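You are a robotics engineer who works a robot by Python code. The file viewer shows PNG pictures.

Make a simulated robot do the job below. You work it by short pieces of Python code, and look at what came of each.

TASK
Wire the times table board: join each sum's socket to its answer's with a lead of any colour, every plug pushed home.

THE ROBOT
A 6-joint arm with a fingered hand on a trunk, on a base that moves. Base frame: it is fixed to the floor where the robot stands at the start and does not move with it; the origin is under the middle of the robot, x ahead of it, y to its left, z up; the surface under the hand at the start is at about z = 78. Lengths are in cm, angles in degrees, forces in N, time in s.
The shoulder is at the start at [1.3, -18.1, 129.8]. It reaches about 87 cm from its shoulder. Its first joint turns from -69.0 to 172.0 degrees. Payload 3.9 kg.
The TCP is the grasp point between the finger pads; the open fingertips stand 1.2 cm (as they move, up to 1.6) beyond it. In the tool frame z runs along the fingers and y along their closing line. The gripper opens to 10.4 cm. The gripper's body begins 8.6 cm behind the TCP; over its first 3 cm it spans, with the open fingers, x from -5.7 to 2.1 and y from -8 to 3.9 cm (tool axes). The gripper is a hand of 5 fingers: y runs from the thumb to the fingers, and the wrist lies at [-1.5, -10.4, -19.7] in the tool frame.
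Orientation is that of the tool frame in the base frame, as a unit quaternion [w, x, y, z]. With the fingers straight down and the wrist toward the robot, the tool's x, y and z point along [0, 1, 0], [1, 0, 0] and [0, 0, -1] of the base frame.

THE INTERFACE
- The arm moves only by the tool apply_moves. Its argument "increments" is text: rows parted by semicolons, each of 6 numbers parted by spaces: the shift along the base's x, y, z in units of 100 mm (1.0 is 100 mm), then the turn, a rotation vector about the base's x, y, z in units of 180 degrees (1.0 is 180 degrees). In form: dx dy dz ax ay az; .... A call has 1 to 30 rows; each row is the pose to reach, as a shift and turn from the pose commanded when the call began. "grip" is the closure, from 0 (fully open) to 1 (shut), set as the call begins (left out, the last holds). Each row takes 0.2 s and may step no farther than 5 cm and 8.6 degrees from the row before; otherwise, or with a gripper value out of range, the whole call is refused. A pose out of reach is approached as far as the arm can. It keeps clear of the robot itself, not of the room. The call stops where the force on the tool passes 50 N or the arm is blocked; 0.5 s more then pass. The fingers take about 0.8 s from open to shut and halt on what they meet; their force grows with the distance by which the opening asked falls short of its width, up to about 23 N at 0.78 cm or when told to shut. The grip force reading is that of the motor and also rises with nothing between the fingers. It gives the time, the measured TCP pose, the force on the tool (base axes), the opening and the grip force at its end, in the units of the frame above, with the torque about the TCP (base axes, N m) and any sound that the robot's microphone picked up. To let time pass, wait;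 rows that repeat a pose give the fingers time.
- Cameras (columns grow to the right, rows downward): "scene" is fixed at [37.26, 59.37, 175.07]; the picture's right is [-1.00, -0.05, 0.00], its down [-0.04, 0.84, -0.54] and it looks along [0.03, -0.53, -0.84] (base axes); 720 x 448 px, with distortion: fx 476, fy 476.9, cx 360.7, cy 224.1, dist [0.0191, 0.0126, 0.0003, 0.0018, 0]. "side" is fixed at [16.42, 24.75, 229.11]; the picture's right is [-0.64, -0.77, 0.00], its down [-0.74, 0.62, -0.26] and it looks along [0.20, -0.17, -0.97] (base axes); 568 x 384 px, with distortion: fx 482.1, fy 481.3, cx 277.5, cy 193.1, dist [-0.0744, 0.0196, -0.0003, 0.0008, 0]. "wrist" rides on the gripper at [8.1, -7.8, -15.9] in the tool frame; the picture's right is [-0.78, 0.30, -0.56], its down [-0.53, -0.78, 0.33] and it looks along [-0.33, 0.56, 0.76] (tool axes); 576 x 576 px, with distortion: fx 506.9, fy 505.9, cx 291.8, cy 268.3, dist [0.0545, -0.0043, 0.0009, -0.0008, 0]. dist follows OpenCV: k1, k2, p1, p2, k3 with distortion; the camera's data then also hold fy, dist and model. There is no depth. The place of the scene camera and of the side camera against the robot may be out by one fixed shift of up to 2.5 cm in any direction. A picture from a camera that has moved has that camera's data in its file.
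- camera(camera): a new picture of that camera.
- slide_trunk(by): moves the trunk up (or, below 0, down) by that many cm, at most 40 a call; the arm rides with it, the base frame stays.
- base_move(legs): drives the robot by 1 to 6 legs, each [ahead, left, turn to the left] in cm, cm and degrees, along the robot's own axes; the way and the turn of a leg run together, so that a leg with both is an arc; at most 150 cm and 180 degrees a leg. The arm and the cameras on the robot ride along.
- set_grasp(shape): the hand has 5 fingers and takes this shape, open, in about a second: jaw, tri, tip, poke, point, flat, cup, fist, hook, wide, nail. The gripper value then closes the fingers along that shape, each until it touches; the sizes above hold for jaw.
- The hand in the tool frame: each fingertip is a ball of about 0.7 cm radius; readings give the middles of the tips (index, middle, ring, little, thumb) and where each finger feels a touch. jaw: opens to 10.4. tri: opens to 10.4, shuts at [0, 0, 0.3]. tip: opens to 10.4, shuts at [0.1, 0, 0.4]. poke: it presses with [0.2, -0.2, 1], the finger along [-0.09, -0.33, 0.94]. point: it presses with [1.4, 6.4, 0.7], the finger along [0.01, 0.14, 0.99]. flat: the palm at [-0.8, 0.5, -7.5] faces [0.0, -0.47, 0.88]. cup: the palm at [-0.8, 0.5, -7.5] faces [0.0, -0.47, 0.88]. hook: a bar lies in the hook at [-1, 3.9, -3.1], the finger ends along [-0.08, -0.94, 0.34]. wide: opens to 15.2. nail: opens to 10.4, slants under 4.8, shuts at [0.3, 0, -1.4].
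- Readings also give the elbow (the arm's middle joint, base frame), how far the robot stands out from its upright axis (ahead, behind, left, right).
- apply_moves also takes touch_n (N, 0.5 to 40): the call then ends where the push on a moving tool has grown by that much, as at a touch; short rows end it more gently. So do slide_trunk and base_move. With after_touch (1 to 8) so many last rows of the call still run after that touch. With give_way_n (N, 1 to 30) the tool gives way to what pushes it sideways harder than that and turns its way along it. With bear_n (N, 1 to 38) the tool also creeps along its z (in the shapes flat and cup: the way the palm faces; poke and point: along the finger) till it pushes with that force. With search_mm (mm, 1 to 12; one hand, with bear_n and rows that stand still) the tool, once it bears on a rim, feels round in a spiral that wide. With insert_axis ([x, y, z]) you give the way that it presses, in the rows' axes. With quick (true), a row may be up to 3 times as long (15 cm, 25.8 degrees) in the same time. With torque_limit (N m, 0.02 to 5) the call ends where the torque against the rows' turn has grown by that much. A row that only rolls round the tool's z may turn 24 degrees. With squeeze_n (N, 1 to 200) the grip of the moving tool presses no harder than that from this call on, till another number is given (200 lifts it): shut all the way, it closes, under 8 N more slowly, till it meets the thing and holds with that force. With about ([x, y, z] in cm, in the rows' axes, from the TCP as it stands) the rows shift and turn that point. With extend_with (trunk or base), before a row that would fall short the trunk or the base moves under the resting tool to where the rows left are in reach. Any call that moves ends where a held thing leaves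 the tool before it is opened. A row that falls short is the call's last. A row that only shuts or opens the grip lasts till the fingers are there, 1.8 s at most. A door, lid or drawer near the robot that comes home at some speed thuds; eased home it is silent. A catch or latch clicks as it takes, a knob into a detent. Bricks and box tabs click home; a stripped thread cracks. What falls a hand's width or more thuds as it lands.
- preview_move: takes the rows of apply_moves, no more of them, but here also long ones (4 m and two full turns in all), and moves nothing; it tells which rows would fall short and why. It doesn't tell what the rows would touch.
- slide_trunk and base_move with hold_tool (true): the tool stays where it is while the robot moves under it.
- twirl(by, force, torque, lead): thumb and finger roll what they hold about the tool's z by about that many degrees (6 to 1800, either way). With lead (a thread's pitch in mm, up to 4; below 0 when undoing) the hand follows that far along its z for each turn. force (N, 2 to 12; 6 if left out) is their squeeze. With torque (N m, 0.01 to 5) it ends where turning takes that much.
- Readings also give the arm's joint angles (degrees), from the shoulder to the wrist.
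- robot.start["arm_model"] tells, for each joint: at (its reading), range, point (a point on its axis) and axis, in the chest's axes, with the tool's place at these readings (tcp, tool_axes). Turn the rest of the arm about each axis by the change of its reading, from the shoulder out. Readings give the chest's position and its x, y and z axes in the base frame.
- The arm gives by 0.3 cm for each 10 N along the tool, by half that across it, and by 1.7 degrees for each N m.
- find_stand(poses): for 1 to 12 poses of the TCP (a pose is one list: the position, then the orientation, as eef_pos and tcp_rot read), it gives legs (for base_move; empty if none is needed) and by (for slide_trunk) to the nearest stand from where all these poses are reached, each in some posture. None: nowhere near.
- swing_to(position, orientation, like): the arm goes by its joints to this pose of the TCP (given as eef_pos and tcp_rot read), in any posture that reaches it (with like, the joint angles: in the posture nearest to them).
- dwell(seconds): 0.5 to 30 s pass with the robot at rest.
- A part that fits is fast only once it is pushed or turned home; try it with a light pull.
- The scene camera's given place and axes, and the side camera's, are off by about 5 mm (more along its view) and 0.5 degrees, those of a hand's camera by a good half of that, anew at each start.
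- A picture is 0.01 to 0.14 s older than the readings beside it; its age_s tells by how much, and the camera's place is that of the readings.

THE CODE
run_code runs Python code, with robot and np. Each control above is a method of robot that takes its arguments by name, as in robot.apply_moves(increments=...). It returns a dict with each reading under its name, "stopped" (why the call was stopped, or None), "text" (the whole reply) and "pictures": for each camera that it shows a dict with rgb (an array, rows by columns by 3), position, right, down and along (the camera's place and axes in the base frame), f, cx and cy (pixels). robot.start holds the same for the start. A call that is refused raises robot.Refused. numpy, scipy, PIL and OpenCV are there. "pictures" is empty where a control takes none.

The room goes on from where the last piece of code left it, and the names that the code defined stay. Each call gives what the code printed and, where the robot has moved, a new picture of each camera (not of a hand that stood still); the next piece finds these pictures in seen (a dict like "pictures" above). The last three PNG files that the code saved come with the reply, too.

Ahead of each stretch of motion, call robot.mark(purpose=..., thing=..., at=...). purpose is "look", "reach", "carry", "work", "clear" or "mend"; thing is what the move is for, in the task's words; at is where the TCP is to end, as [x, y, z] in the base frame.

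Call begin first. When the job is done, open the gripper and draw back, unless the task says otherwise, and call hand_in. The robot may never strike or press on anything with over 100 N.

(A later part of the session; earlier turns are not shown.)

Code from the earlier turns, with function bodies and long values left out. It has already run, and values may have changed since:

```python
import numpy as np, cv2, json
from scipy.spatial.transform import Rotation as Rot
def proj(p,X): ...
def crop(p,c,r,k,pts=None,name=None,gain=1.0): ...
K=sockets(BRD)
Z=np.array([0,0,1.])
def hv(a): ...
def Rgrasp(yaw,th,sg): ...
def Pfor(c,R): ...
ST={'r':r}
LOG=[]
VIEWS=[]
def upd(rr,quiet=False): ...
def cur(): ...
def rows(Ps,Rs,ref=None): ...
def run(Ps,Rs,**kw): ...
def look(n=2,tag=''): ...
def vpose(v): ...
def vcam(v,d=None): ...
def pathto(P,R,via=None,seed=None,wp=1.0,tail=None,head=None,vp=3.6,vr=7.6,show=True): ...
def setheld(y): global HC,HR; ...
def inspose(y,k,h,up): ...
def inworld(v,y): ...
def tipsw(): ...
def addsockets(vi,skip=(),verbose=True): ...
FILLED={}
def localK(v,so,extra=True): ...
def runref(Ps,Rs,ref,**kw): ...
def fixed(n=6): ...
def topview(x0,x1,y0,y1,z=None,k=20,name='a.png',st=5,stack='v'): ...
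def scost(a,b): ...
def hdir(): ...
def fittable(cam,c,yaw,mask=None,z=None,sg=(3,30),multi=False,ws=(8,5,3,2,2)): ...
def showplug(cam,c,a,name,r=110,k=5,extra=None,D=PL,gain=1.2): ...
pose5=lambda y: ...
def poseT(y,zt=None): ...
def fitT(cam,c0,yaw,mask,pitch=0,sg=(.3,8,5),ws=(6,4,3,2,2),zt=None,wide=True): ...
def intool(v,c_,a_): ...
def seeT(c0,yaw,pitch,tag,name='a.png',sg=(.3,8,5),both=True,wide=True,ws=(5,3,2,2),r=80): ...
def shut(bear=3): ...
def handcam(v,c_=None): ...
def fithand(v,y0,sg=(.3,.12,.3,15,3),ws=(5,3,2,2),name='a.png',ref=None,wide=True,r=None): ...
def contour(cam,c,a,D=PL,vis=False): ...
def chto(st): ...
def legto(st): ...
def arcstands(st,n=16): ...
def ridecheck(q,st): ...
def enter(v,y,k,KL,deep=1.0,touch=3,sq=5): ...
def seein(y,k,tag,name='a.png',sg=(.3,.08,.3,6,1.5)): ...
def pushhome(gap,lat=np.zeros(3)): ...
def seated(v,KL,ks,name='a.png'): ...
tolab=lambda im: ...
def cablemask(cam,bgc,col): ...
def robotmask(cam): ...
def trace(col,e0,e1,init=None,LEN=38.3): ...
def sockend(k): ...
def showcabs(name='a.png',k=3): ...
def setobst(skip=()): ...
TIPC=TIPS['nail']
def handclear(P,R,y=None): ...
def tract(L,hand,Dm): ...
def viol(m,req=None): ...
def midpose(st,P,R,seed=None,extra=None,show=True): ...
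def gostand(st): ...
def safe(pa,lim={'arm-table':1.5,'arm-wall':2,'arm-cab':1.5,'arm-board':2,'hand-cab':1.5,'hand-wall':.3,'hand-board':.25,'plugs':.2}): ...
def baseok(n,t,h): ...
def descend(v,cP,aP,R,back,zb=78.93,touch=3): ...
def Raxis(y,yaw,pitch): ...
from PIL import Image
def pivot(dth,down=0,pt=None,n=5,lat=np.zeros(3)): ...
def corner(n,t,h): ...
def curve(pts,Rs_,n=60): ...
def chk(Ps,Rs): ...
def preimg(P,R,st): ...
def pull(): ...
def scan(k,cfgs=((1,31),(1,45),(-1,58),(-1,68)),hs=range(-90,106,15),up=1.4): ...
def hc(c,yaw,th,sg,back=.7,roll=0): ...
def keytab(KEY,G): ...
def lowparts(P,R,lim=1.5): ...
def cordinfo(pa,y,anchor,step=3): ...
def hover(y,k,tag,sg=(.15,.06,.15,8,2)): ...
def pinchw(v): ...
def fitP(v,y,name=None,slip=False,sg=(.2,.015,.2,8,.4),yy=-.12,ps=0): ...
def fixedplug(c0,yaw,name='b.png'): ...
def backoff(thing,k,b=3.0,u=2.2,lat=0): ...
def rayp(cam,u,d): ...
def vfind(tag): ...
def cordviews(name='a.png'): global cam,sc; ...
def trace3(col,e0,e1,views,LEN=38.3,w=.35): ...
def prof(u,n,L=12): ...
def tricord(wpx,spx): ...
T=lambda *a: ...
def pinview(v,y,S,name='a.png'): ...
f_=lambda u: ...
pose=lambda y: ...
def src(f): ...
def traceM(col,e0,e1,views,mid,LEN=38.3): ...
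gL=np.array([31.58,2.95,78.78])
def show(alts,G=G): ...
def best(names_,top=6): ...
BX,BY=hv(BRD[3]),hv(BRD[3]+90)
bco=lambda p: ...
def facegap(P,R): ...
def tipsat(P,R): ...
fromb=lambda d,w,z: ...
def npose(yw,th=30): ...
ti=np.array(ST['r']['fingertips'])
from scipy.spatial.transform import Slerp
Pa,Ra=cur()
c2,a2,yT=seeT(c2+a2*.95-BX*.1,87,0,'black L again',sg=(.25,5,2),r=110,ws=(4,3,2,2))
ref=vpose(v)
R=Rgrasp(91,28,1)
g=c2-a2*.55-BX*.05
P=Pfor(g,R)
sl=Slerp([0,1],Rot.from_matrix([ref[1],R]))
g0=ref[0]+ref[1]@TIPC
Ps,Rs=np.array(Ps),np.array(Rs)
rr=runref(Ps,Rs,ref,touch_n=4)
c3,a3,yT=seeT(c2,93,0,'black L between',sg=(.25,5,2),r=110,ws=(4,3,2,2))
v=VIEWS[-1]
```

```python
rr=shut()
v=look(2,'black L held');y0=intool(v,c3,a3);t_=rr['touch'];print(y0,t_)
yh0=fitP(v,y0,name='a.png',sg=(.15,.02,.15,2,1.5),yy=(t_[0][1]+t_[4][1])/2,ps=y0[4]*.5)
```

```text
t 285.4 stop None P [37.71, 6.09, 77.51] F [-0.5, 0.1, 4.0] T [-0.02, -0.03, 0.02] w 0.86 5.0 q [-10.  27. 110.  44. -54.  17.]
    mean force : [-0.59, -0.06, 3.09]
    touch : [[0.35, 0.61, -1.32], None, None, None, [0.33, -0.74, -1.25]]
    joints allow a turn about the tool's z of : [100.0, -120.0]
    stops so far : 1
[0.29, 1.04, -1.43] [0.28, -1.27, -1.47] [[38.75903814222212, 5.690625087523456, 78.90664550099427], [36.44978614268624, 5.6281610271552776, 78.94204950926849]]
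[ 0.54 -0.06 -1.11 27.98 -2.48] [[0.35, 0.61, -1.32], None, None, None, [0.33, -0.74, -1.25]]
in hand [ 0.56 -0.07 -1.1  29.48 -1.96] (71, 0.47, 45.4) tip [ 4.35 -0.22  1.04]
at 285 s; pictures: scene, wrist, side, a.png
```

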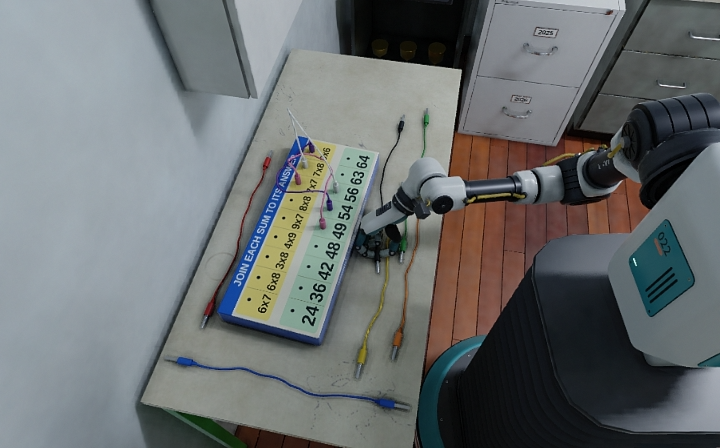

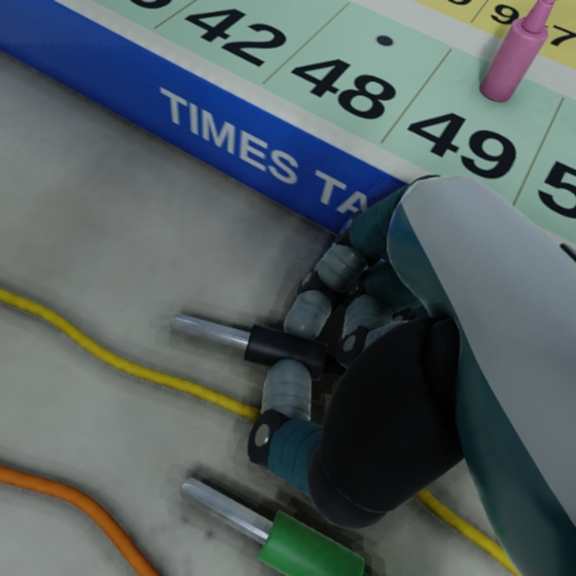

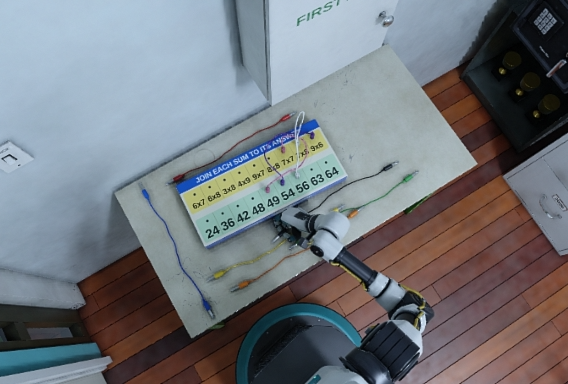

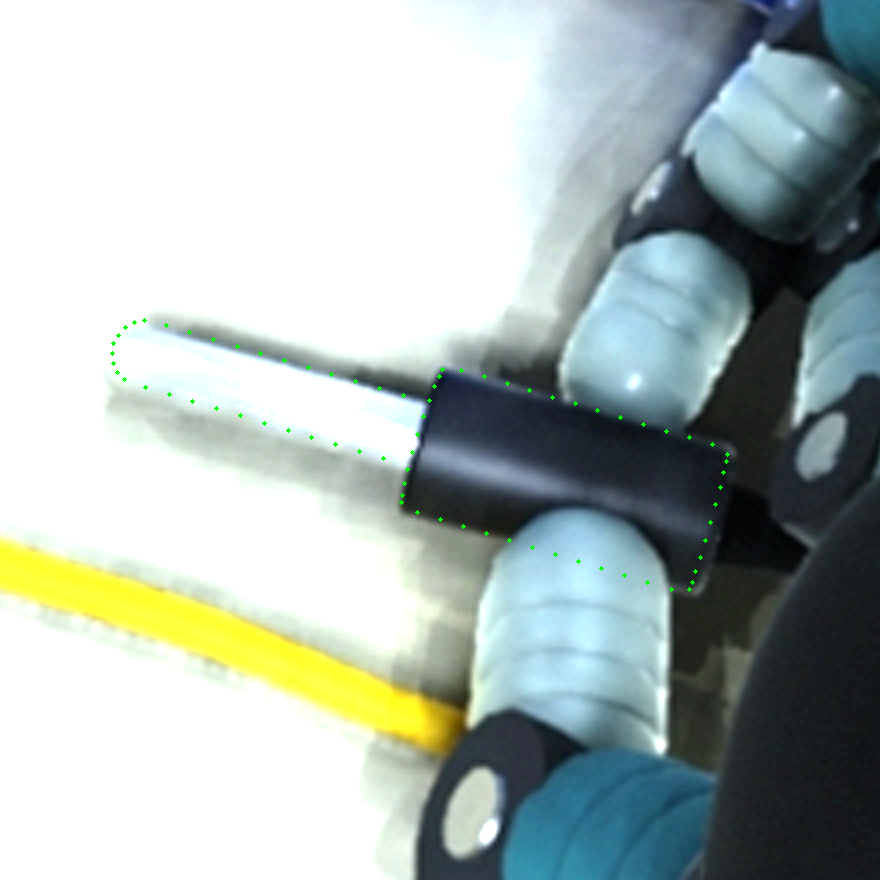

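```python
setheld(yh0)
print([(l['clock'],l['gripper_force']) for l in LOG if 200<l['clock']<225][:30])
Pi,Ri=inspose(yh0,16,13,1.0)
pa=pathto(Pi,Ri,seed=[12,51,65,117,-67,-156],head=Z*2.2-BX*.5,tail=Z*2.0,via=[(37,-2,86),(40,-11,91)])
print(safe(pa));cordinfo(pa,yh0,np.array([32,-34,78.5]),2)
```

```text
[(200.4, 0.1), (207.3, 0.0), (209.9, 0.1), (211.9, 5.3), (213.0, 5.0), (217.7, 4.6), (220.0, 4.5), (221.9, 5.0), (223.3, 5.2)]
q0 [-12.  30. 114.  45. -55.  20.] q1 [  11.   58.   72.  124.  -68. -151.]
arm-table 11.0, arm-wall 32.3, arm-cab 19.4, arm-board 11.2, hand-table 2.1, hand-wall 26.5, hand-cab 19.1, hand-board -0.0, self 6.9, plugs 3.3, joint 21.1, -j6 54.9, elbow 71.6, det 12.7
[[37.2, 6.2, 79.7], [37.2, 3.7, 82.2], [37.1, 0.7, 84.1], [37.5, -2.6, 86.2], [38.2, -6.0, 88.3], [39.5, -9.1, 89.9], [41.5, -11.6, 90.7], [44.4, -12.9, 90.6]]
UNSAFE ['hand-board']
22 rows; preview: every row is in reach
False
[37.4  6.2 78.7] exit [ 0.05 -1.    0.03] d 41 anchor in tool [-0.88 -0.15 -0.46] [ 1.3 34.2 -0.3  6.8  8.3]
[37.2  4.9 81.1] exit [ 0.21 -0.97  0.1 ] d 39 anchor in tool [-0.89 -0.31 -0.33] [ 3.6 34.4  1.   6.8  7.9]
[37.1  2.8 82.8] exit [ 0.42 -0.88  0.2 ] d 37 anchor in tool [-0.82 -0.54 -0.18] [ 5.3 34.4  2.1  7.   7.4]
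[37.2  0.1 84.5] exit [ 0.6  -0.74  0.31] d 35 anchor in tool [-0.68 -0.73 -0.02] [ 7.  33.5  3.5  6.9  7.2]
[37.5 -3.  86.5] exit [ 0.72 -0.56  0.42] d 32 anchor in tool [-0.46 -0.88  0.12] [ 8.9 32.8  5.1  7.1  7.2]
[38.3 -6.2 88.4] exit [ 0.76 -0.37  0.54] d 30 anchor in tool [-0.17 -0.96  0.22] [10.8 32.4  6.4  7.8  7.7]
[39.6 -9.2 89.9] exit [ 0.71 -0.21  0.67] d 28 anchor in tool [ 0.15 -0.96  0.24] [12.2 31.9  7.2  8.7  8.7]
[ 41.4 -11.5  90.6] exit [ 0.57 -0.1   0.81] d 27 anchor in tool [ 0.43 -0.89  0.14] [12.8 31.   7.8  8.1  8.2]
[ 43.7 -12.7  90.7] exit [ 0.37 -0.04  0.93] d 27 anchor in tool [ 0.62 -0.78 -0.06] [12.6 30.   7.6  6.9  6.7]
[ 46.4 -13.3  90.4] exit [ 0.12 -0.01  0.99] d 28 anchor in tool [ 0.7  -0.65 -0.3 ] [12.2 27.8  7.2  5.4  4.7]
[ 47.8 -13.5  89.3] exit [-0.  0.  1.] d 28 anchor in tool [ 0.67 -0.6  -0.44] [10.  26.5  6.   3.7  3. ]
at 285 s; pictures: scene, wrist, side
```

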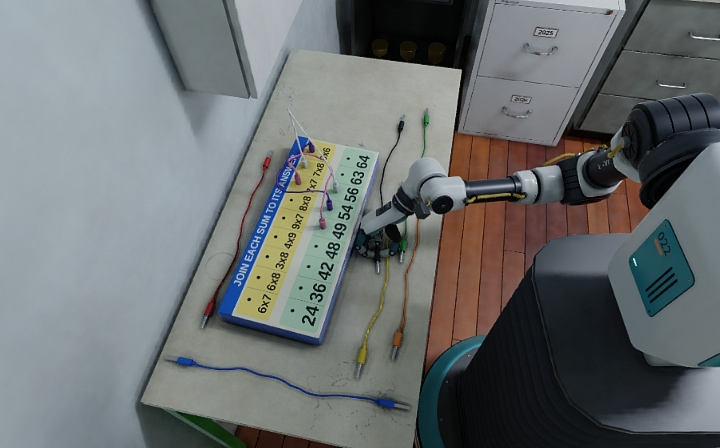

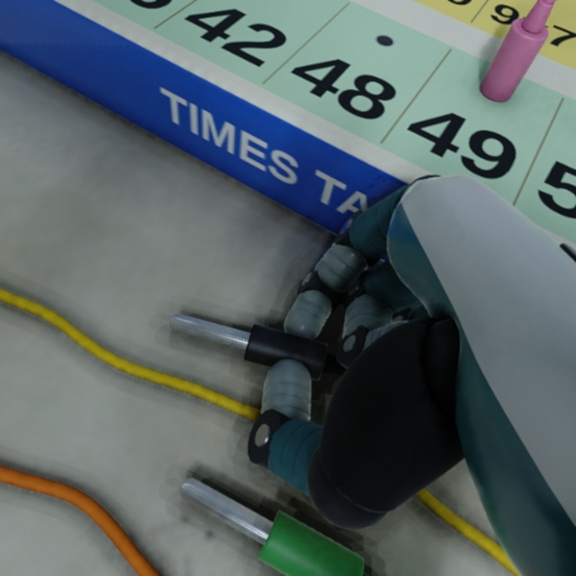

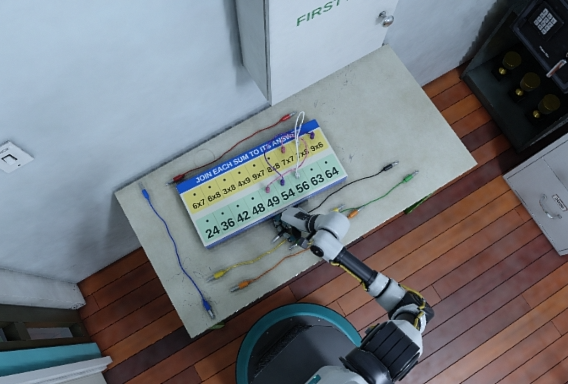

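```python
robot.mark(purpose='carry',thing='black plug to the 63 socket',at=Pi.round(1).tolist())
rr=run(*pa)
v=look(3,'black hover');yh=fitP(v,yh0,name='b.png',slip=True,yy=-.08,ps=-1)
so=addsockets(len(VIEWS)-1);KL=K
if so:KL,e,res=localK(v,so);print('corr',e,'res',np.abs(res).max())
pinview(v,yh,KL[16])
```

```text
t 290.7 stop None P [47.9, -13.44, 88.26] F [-0.1, -0.3, -1.2] T [-0.01, -0.03, 0.02] w 0.78 4.7 q [  11.   56.   70.  122.  -68. -153.]
    touch : [[0.34, 0.53, -1.23], None, None, None, [0.26, -0.76, -1.24]]
    joints allow a turn about the tool's z of : [50.0, -70.0]
    stops so far : 1
in hand [ 0.54 -0.09 -1.01 25.56 -1.28] (65, 0.49, 41.0) tip [ 4.47 -0.18  0.86]
socket px off {17: [1.2, 4.0]}
corr [ 0.05 -0.06  0.05  0.   -0.05 -0.05] res 0.1
tip-S [-0.13 -0.07  1.01] [-0.07 -0.   -1.  ]
at 291 s; pictures: scene, wrist, side, b.png, a.png
```

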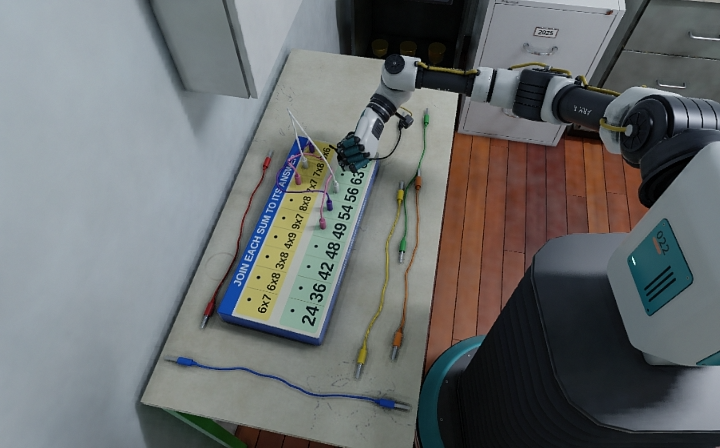

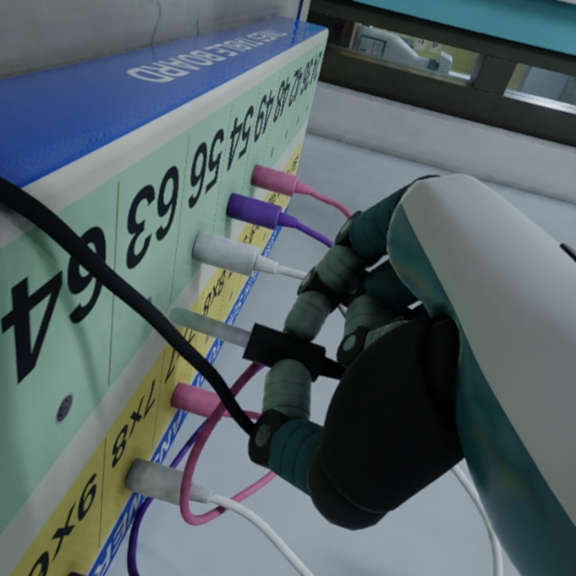

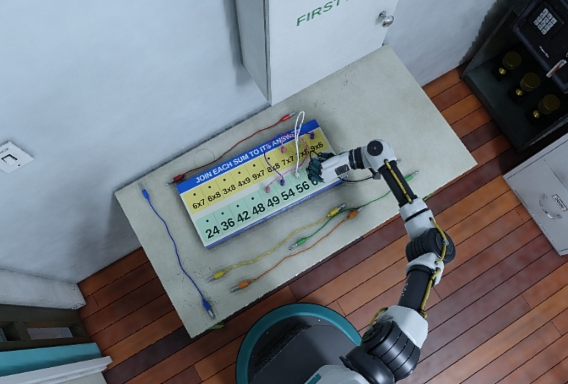

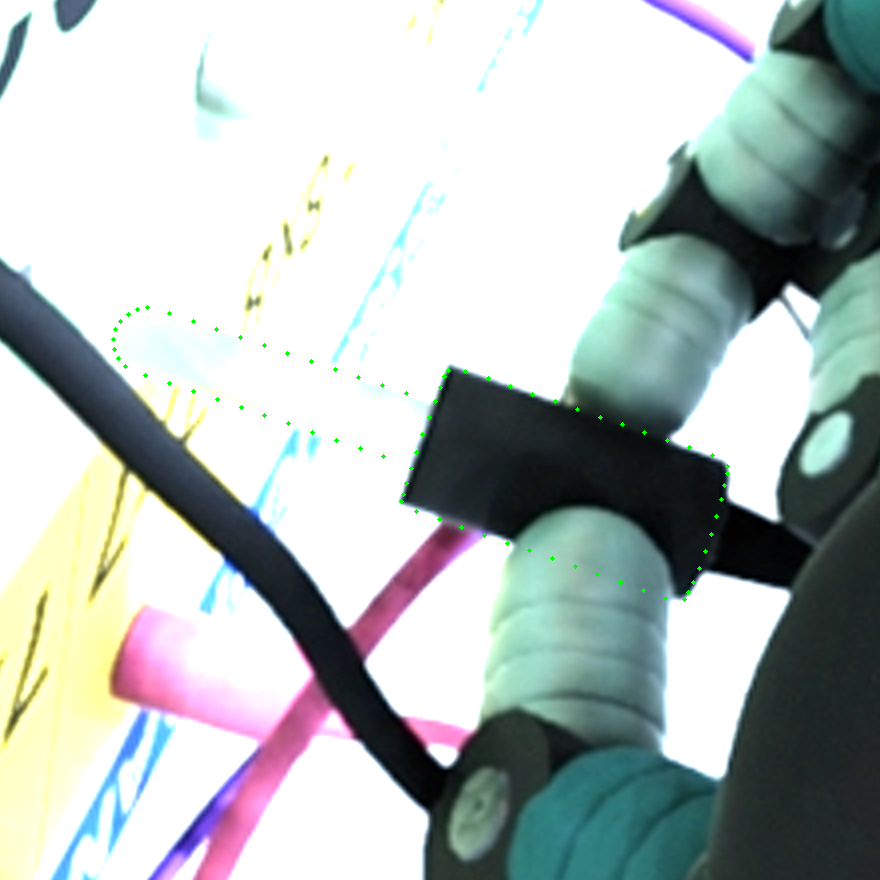

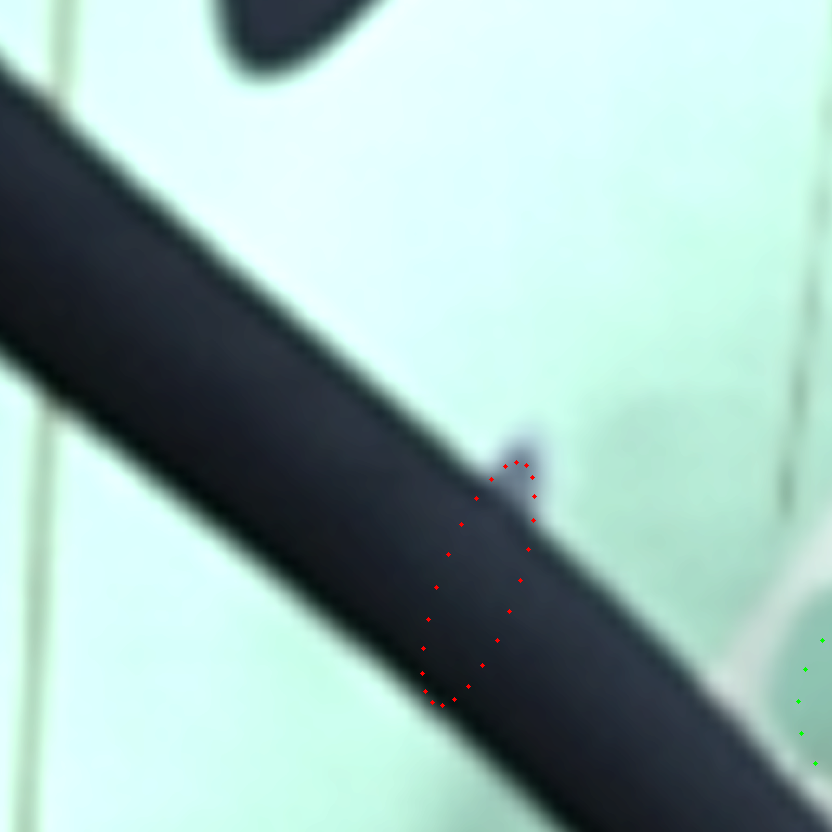

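```python
cam=vcam(v);an=np.linspace(0,2*np.pi,24,endpoint=False);ims=[]
for k in(17,16,15):
    o,(x0,y0,kk)=crop(cam,proj(cam,K[k]),26,9,gain=1.3)
    for KK,colr in((K,(255,0,0)),(KL,(0,0,255))):
        for u in proj(cam,KK[k]+(.42 if k!=15 else .675)*np.c_[np.cos(an),np.sin(an),0*an]):cv2.circle(o,(int((u[0]-x0+.5)*kk),int((u[1]-y0+.5)*kk)),2,colr,-1)
    ims.append(o)
Image.fromarray(np.hstack(ims)).save('a.png')
seated(v,K,[15,14,13,7],name='b.png')
print(vpose(v)[0],v['P'],KL[16]-K[16])
```

```text
56 gap [ 0.1   0.01 -0.02] (41, 0.48, 26.6)
54 gap [ 0.1   0.02 -0.02] (41, 0.25, 36.6)
49 gap [ 0.09  0.02 -0.02] (41, 0.26, 36.1)
7x8 gap [ 0.08  0.02 -0.06] (37, 0.26, 28.1)
[ 47.93 -13.59  88.52] [ 47.9  -13.44  88.26] [ 0.07 -0.07  0.07]
at 291 s; pictures: a.png
```

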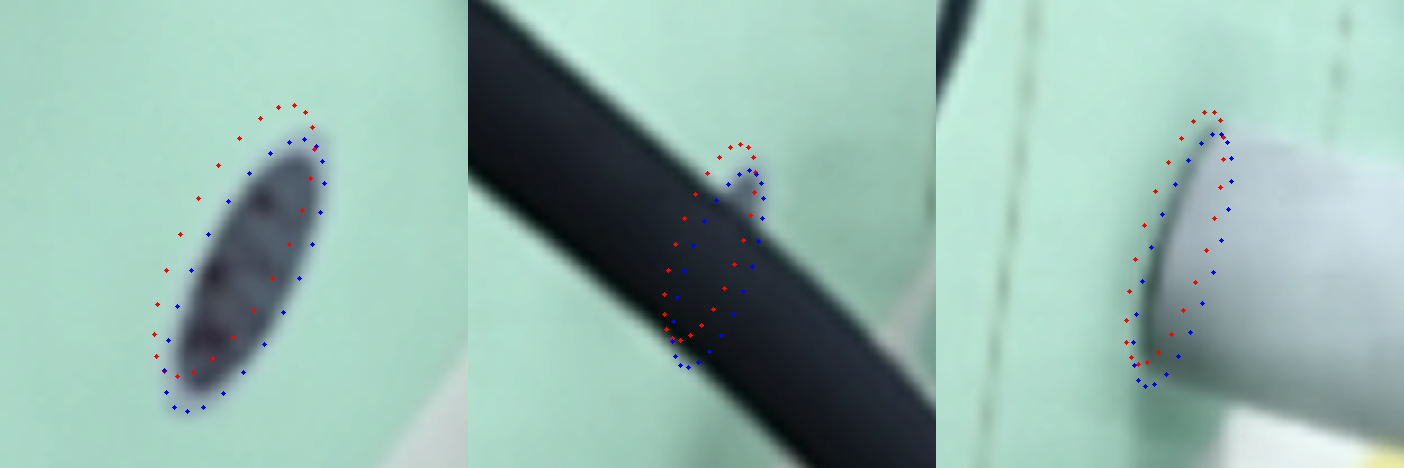

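```python
yh=fitP(v,yh,yy=-.11,ps=-.7);setheld(yh)
KL2=K+(KL-K)*.6
rr=enter(v,yh,16,KL2,deep=1.0)
v=look(3,'black in');y3=fitP(v,yh,slip=True,yy=-.11,ps=-.7);pinview(v,y3,KL2[16])
```

```text
in hand [ 0.56 -0.11 -1.06 25.52 -1.03] (63, 0.5, 39.5) tip [ 4.49 -0.19  0.82]
t 293.7 stop None P [47.61, -13.43, 86.45] F [-0.1, 0.7, 0.5] T [0.04, 0.03, -0.02] w 0.7 4.7 q [  11.   54.   67.  124.  -68. -161.]
    touch : [[0.24, 0.53, -1.14], None, None, None, [0.23, -0.86, -1.25]]
    joints allow a turn about the tool's z of : [60.0, -60.0]
    stops so far : 1
below touch pose [ 0.18 -0.03  1.12]
in hand [ 0.54 -0.11 -1.02 26.03 -0.6 ] (63, 0.25, 47.6) tip [ 4.45 -0.15  0.89]
tip-S [-0.05  0.09 -1.03] [ 0.01  0.01 -1.  ]
at 294 s; pictures: scene, wrist, side, a.png
```

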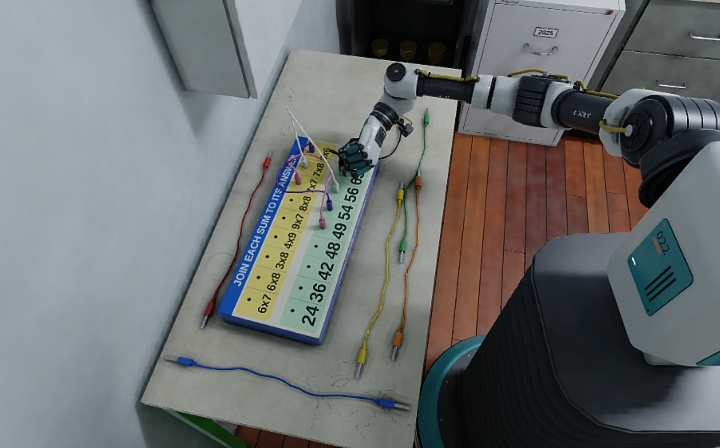

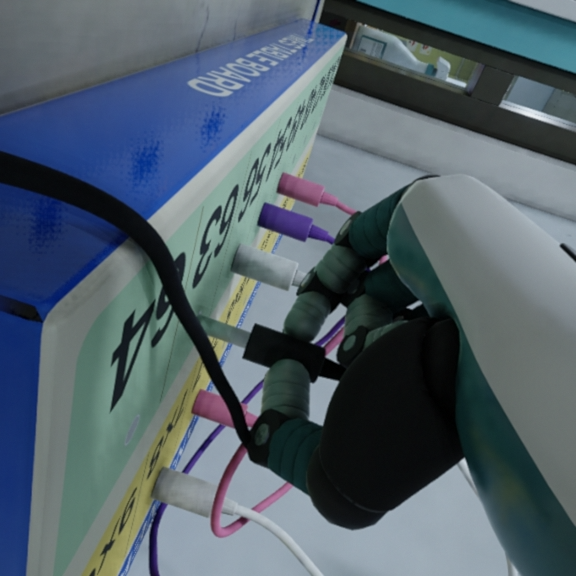

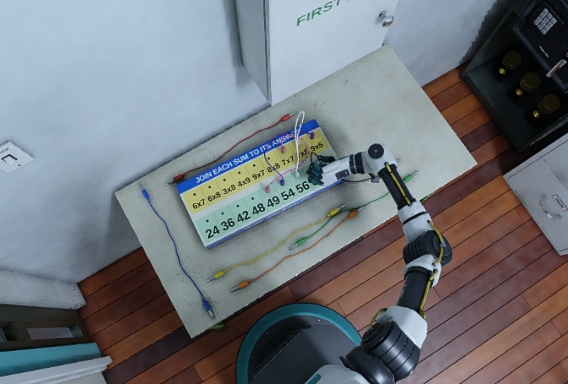

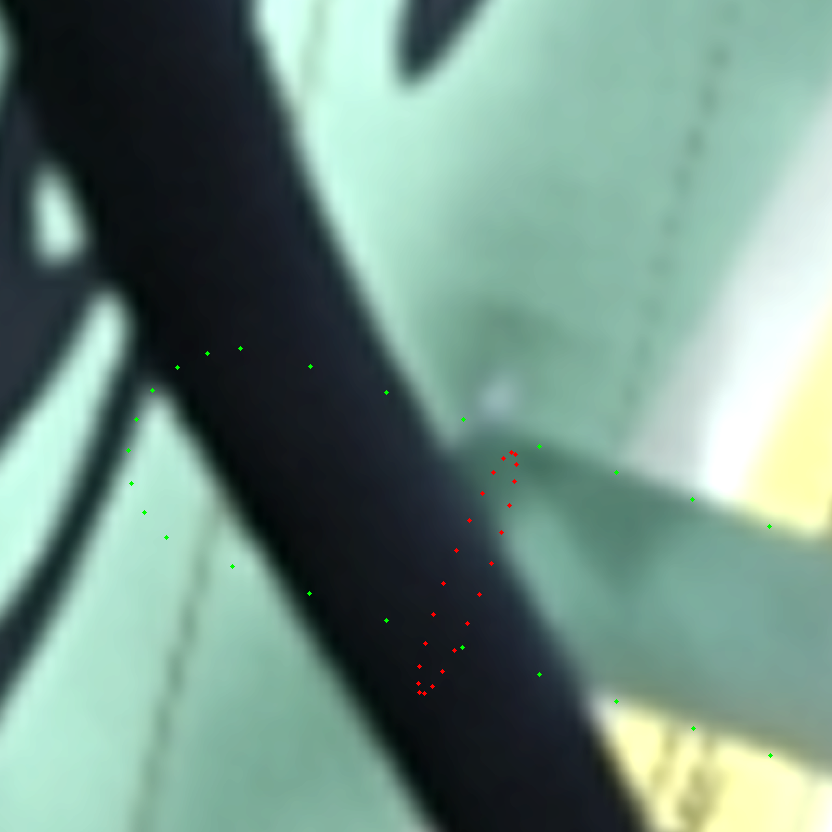

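```python
Pa,Ra=cur();setheld(None);hcl=handclear(Pa-Z*2.5,Ra);print(hcl)
if hcl[[0,2,3]].min()>.3:
    robot.mark(purpose='work',thing='black plug: push home in 63',at=(Pa-Z*2).round(1).tolist())
    ok=pushhome(1.95,lat=-.08*hdir())
    v=look(2,'black home');y4=fitP(v,y3,name='a.png',slip=True,yy=-.11,ps=-.7);cw,aw=inworld(v,y4);print('gap',(cw+aw*1.35)[2]-K[16][2])
```

```text
[ 3.48 26.75  0.61  1.59  2.99]
t 296.9 stop None P [47.64, -13.45, 84.25] F [-1.7, -2.0, 9.8] T [-0.07, 0.04, 0.02] w 0.55 20.6 q [  14.   51.   62.  122.  -71. -164.]
    touch : [[0.2, 0.48, -1.05], None, None, None, [0.14, -0.76, -1.06]]
    joints allow a turn about the tool's z of : [60.0, -40.0]
    stops so far : 1
t 297.6 stop None P [47.56, -13.4, 84.05] F [-1.3, -1.1, 10.4] T [-0.02, 0.14, 0.02] w 0.55 20.5 q [  14.   51.   61.  121.  -71. -164.]
    touch : [[0.2, 0.56, -1.08], None, None, None, [0.16, -0.8, -1.09]]
    joints allow a turn about the tool's z of : [60.0, -40.0]
    heard : snap
    stops so far : 1
t 298.3 stop None P [47.47, -13.42, 83.94] F [0.1, -1.4, 15.8] T [-0.01, 0.16, 0.01] w 0.56 20.3 q [  14.   51.   61.  121.  -71. -164.]
    touch : [[0.21, 0.43, -1.06], None, None, None, [0.0, -0.75, -1.05]]
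    joints allow a turn about the tool's z of : [60.0, -40.0]
    stops so far : 1
pushed 2.51 heard [None, 'snap', None]
in hand [ 0.41 -0.11 -1.04 25.3  -0.7 ] (56, 0.74, 26.6) tip [ 4.35 -0.16  0.82]
gap -0.40682938503807975
at 298 s; pictures: scene, wrist, side, a.png
```

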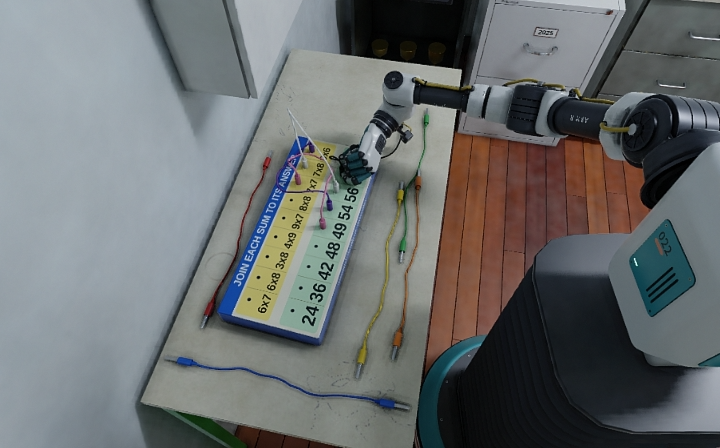

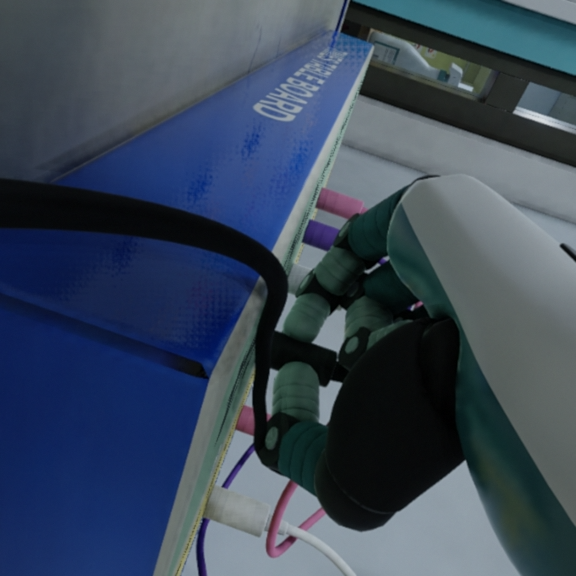

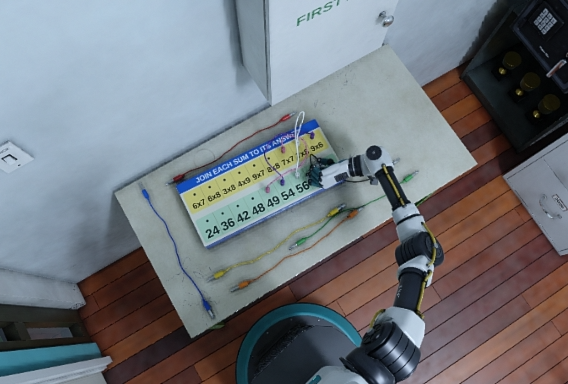

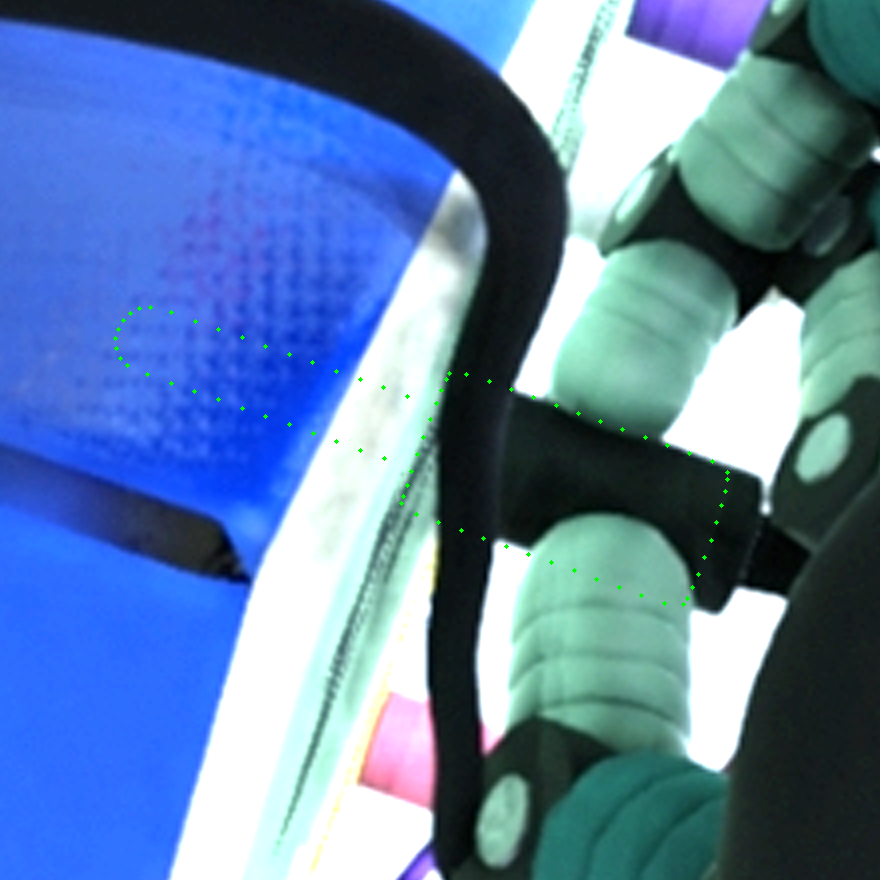

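```python
robot.mark(purpose='work',thing='light pull on the black plug in 63',at=(cur()[0]+Z*1).round(1).tolist())
rr=pull()
if rr['contact_force'][2]<-1.2:
    FILLED[16]='black';setheld(None);v=backoff('black plug in the 63 socket',16,3.6,2.2)
```

```text
t 299.4 stop None P [47.6, -13.3, 84.25] F [0.0, -1.1, -5.0] T [0.03, -0.09, 0.03] w 0.47 20.1 q [  12.   52.   63.  122.  -70. -163.]
    touch : [[0.45, 0.49, -0.97], None, None, None, [0.26, -0.77, -1.05]]
    joints allow a turn about the tool's z of : [60.0, -50.0]
    stops so far : 1
pull moved [0.13 0.12 0.31] F [0.0, -1.1, -5.0]
t 301.8 stop None P [47.57, -13.34, 84.33] F [0.5, 0.6, 0.2] T [0.01, 0.02, -0.02] w 2.5 0.1 q [  12.   52.   63.  122.  -70. -163.]
    mean force : [-0.14, -1.07, -0.64]
    joints allow a turn about the tool's z of : [60.0, -50.0]
    stops so far : 1
t 302.9 stop None P [44.04, -14.32, 86.73] F [0.1, -0.2, -0.4] T [-0.02, -0.04, -0.01] w 2.42 0.0 q [   1.   61.   72.  134.  -64. -164.]
    joints allow a turn about the tool's z of : [40.0, -80.0]
    stops so far : 1
socket px off {17: [1.4, -1.2]}
63 gap [ 0.02 -0.01  0.01] (43, 0.48, 32.1)
at 303 s; pictures: scene, wrist, side, a.png
```

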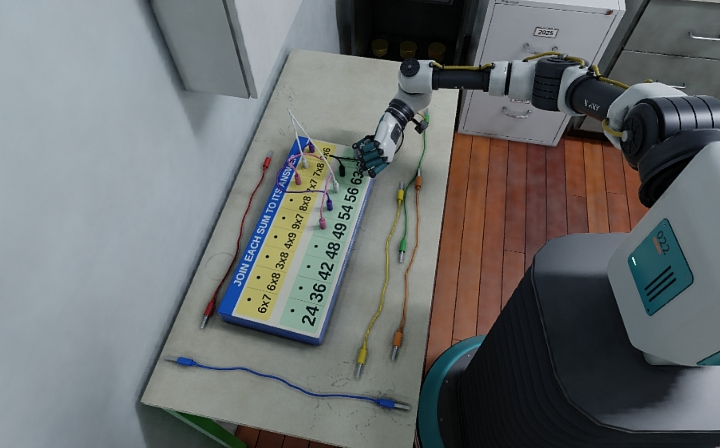

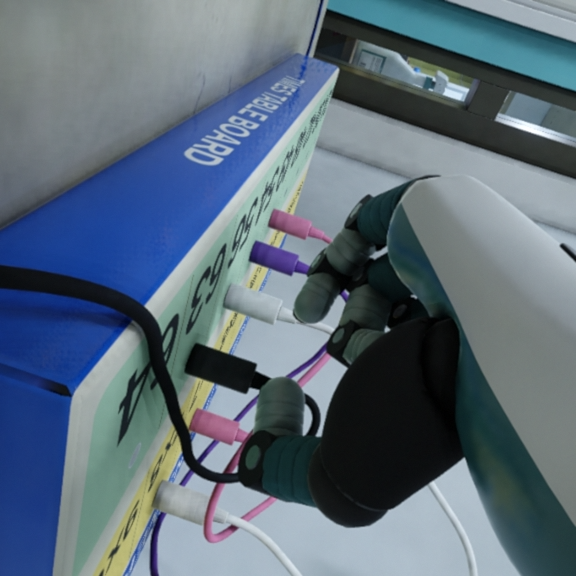

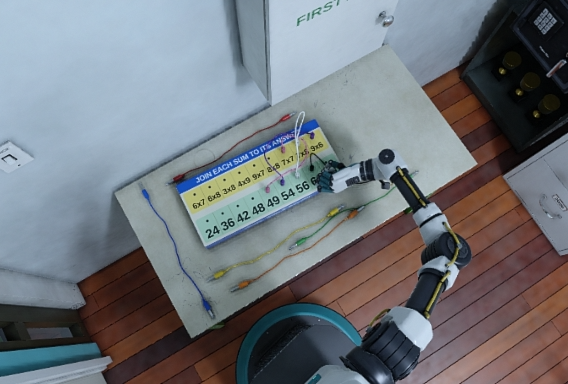

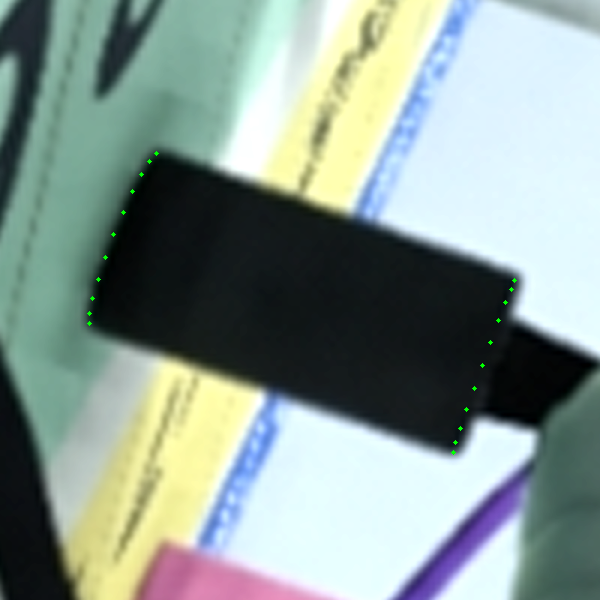

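```python
fixed();cam=vcam(VIEWS[-1])
o1,_=crop(ST['scene'],proj(ST['scene'],K[17]),40,10,proj(ST['scene'],K[17:18]),gain=1.3);o2,_=crop(ST['side'],proj(ST['side'],K[17]),40,10,proj(ST['side'],K[17:18]),gain=1.3)
Image.fromarray(np.hstack([o1,o2])).save('a.png')
print(proj(ST['scene'],K[17]),proj(ST['side'],K[17]))
crop(cam,np.array([170,400.]),170,3,proj(cam,K[17:18]),name='b.png',gain=1.5)
```

```text
[347.81 158.08] [325.53 161.94]
at 303 s; pictures: a.png, b.png
```

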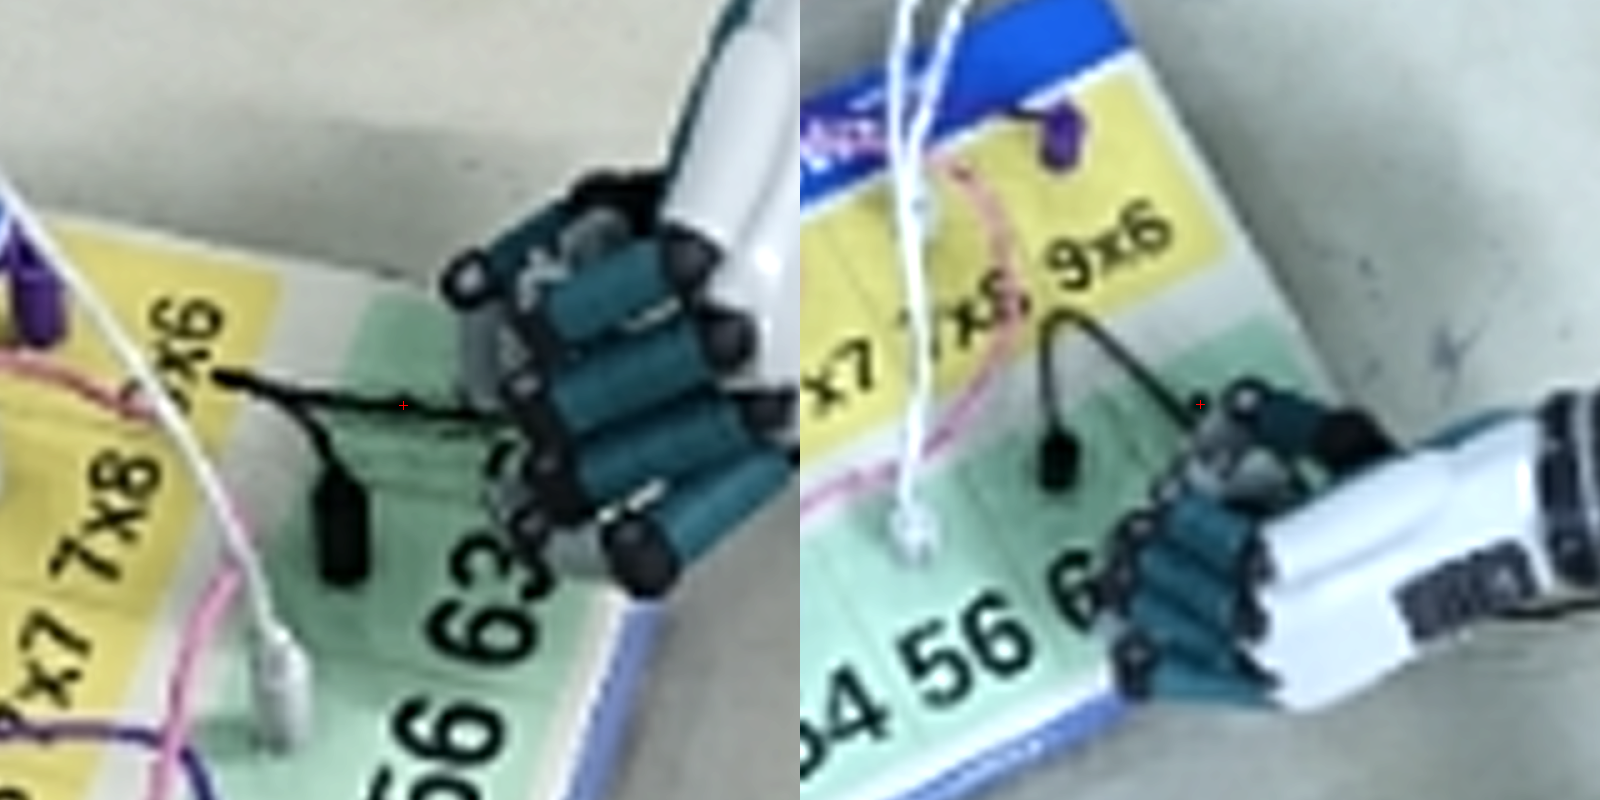

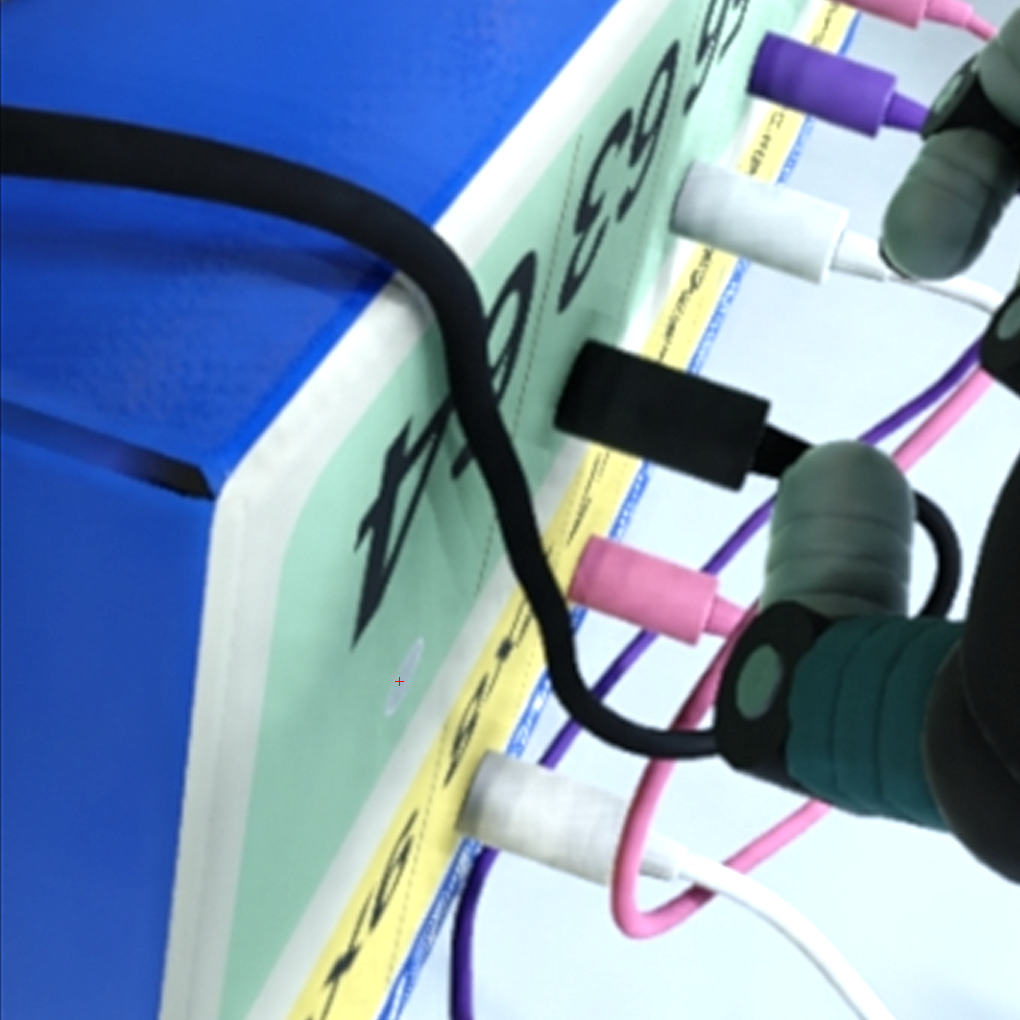

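```python
s_=np.array([(220,378),(300,400),(400,408),(480,415),(310,430)])/10+[307.55,117.55]
d_=(np.array([(1050,400),(1050,330),(1065,315),(1100,335),(1150,385),(1185,425)])-[800,0])/10+[285.55,121.55]
w_=np.array([(0,140),(200,160),(350,215),(440,280),(470,390),(510,510),(550,620),(590,715),(700,745),(930,600),(945,550),(925,505)])/3+[-.33,229.67]
C=traceM('black',sockend(16),(np.array([32.0,-34.7,78.7]),hv(73)),[(ST['scene'],s_),(ST['side'],d_),(cam,w_)],[(49,-15,89),(49.5,-17,86),(45,-17.5,85),(38.5,-17.7,83.6),(36,-22,79)])
print((C[::2]-[0,0,83.12]).round(1).tolist())
d=np.linalg.norm(C[:,:2]-K[17][:2],axis=1);i=d.argmin();print(d[i],C[i]-K[17]);setobst()
print('green');fixedplug(gL,81)
for nm in('scene','side'):
    pass
topview(22,42,-15,15,z=78.4,k=25,st=2,stack='h')
```

```text
cost 7.0368415301544935
[[46.6, -13.8, 2.7], [46.9, -13.7, 4.4], [47.6, -13.8, 5.8], [48.5, -14.3, 6.1], [49.3, -15.3, 5.1], [49.5, -16.4, 3.7], [48.8, -17.3, 2.4], [47.0, -17.7, 1.6], [44.8, -17.8, 1.1], [42.7, -17.8, 0.6], [40.8, -17.9, 0.2], [39.1, -18.2, -0.3], [37.6, -19.0, -0.9], [36.3, -20.1, -1.5], [35.3, -21.4, -2.0], [34.5, -22.9, -2.4], [33.9, -24.5, -2.7], [33.4, -26.2, -3.1], [33.0, -27.9, -3.4], [32.8, -29.6, -3.8], [32.6, -31.3, -4.1], [32.4, -33.0, -4.3], [32.0, -34.7, -4.4]]
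1.2329277199801365 [0.44 1.15 1.31]
green
scene [31.63  3.33 78.78] 82.2 (79, 0.26, 63.3)
side [31.62  3.19 78.78] 81.5 (71, 0.26, 60.5)
at 303 s; pictures: a.png
```

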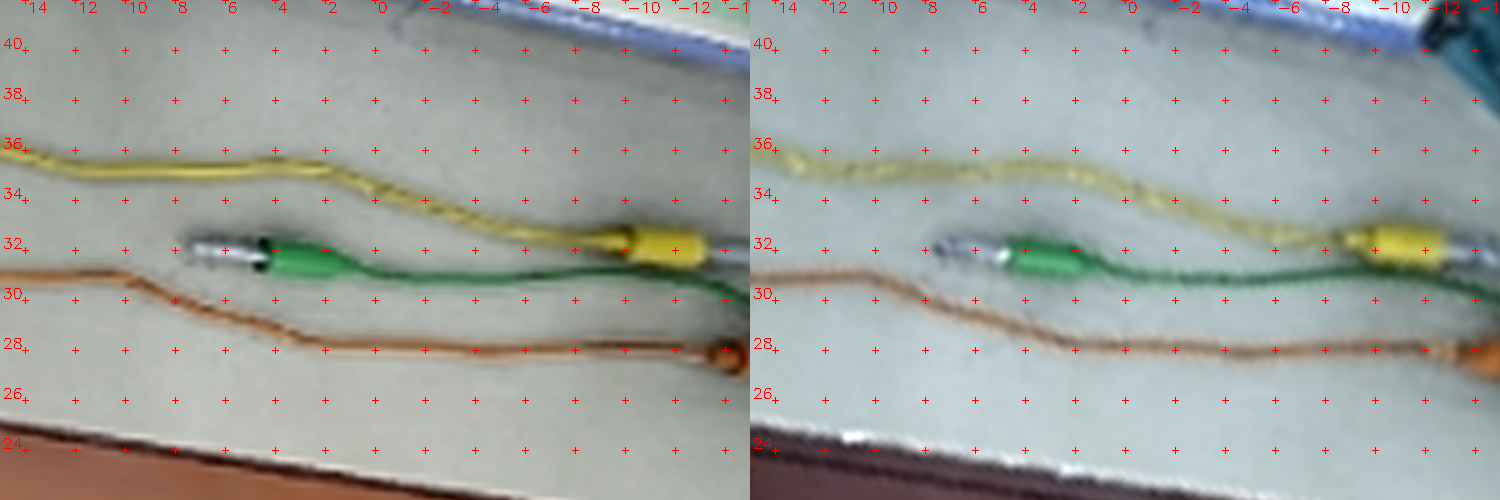

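```python
gL=np.array([31.62,3.25,78.78]);R=Rgrasp(82,30,1);Pg=Pfor(np.r_[gL[:2],78.93]-hv(82)*.65,R);P=Pg+Z*3
pa=pathto(P,R,head=np.array([-1.5,-.3,1.5]),via=[(36,-7,88)],seed=[-28,35,117,37,-39,35],tail=Z*1.5)
if safe(pa):
    robot.mark(purpose='reach',thing='green lead, left plug',at=Pg.round(1).tolist())
    rr=run(*pa)
    c2,a2,yT=seeT(gL,82,0,'green L pre',r=110);print(vpose(VIEWS[-1])[0])
```

```text
q0 [  -4.   66.   74.  142.  -62. -167.] q1 [-31.  46. 124.  35. -37.  47.]
arm-table 12.4, arm-wall 36.8, arm-cab 23.4, arm-board 11.2, hand-table 4.6, hand-wall 31.6, hand-cab 23.2, hand-board 4.5, self 11.5, plugs 5.2, joint 5.1, -j6 36.8, elbow 74.3, det 7.0
[[42.5, -14.6, 88.2], [40.9, -12.7, 87.9], [39.0, -10.5, 87.8], [37.4, -8.2, 87.7], [36.1, -5.8, 87.3], [35.1, -3.4, 86.2], [34.2, -0.9, 84.6], [33.2, 1.4, 83.1]]
24 rows; preview: every row is in reach
t 309.0 stop None P [31.75, 3.14, 80.5] F [-0.3, 0.4, 0.3] T [-0.03, 0.0, -0.01] w 2.42 0.1 q [-29.  41. 122.  36. -39.  42.]
    joints allow a turn about the tool's z of : [80.0, -20.0]
    stops so far : 1
green L pre plug [31.71  3.28 78.81] yaw 80.9 pitch 1.5 (61, 0.26, 45.0) in tool [-0.7   0.06  1.51 31.53  0.74]
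[31.64  3.15 80.46]
at 309 s; pictures: scene, wrist, side, a.png
```

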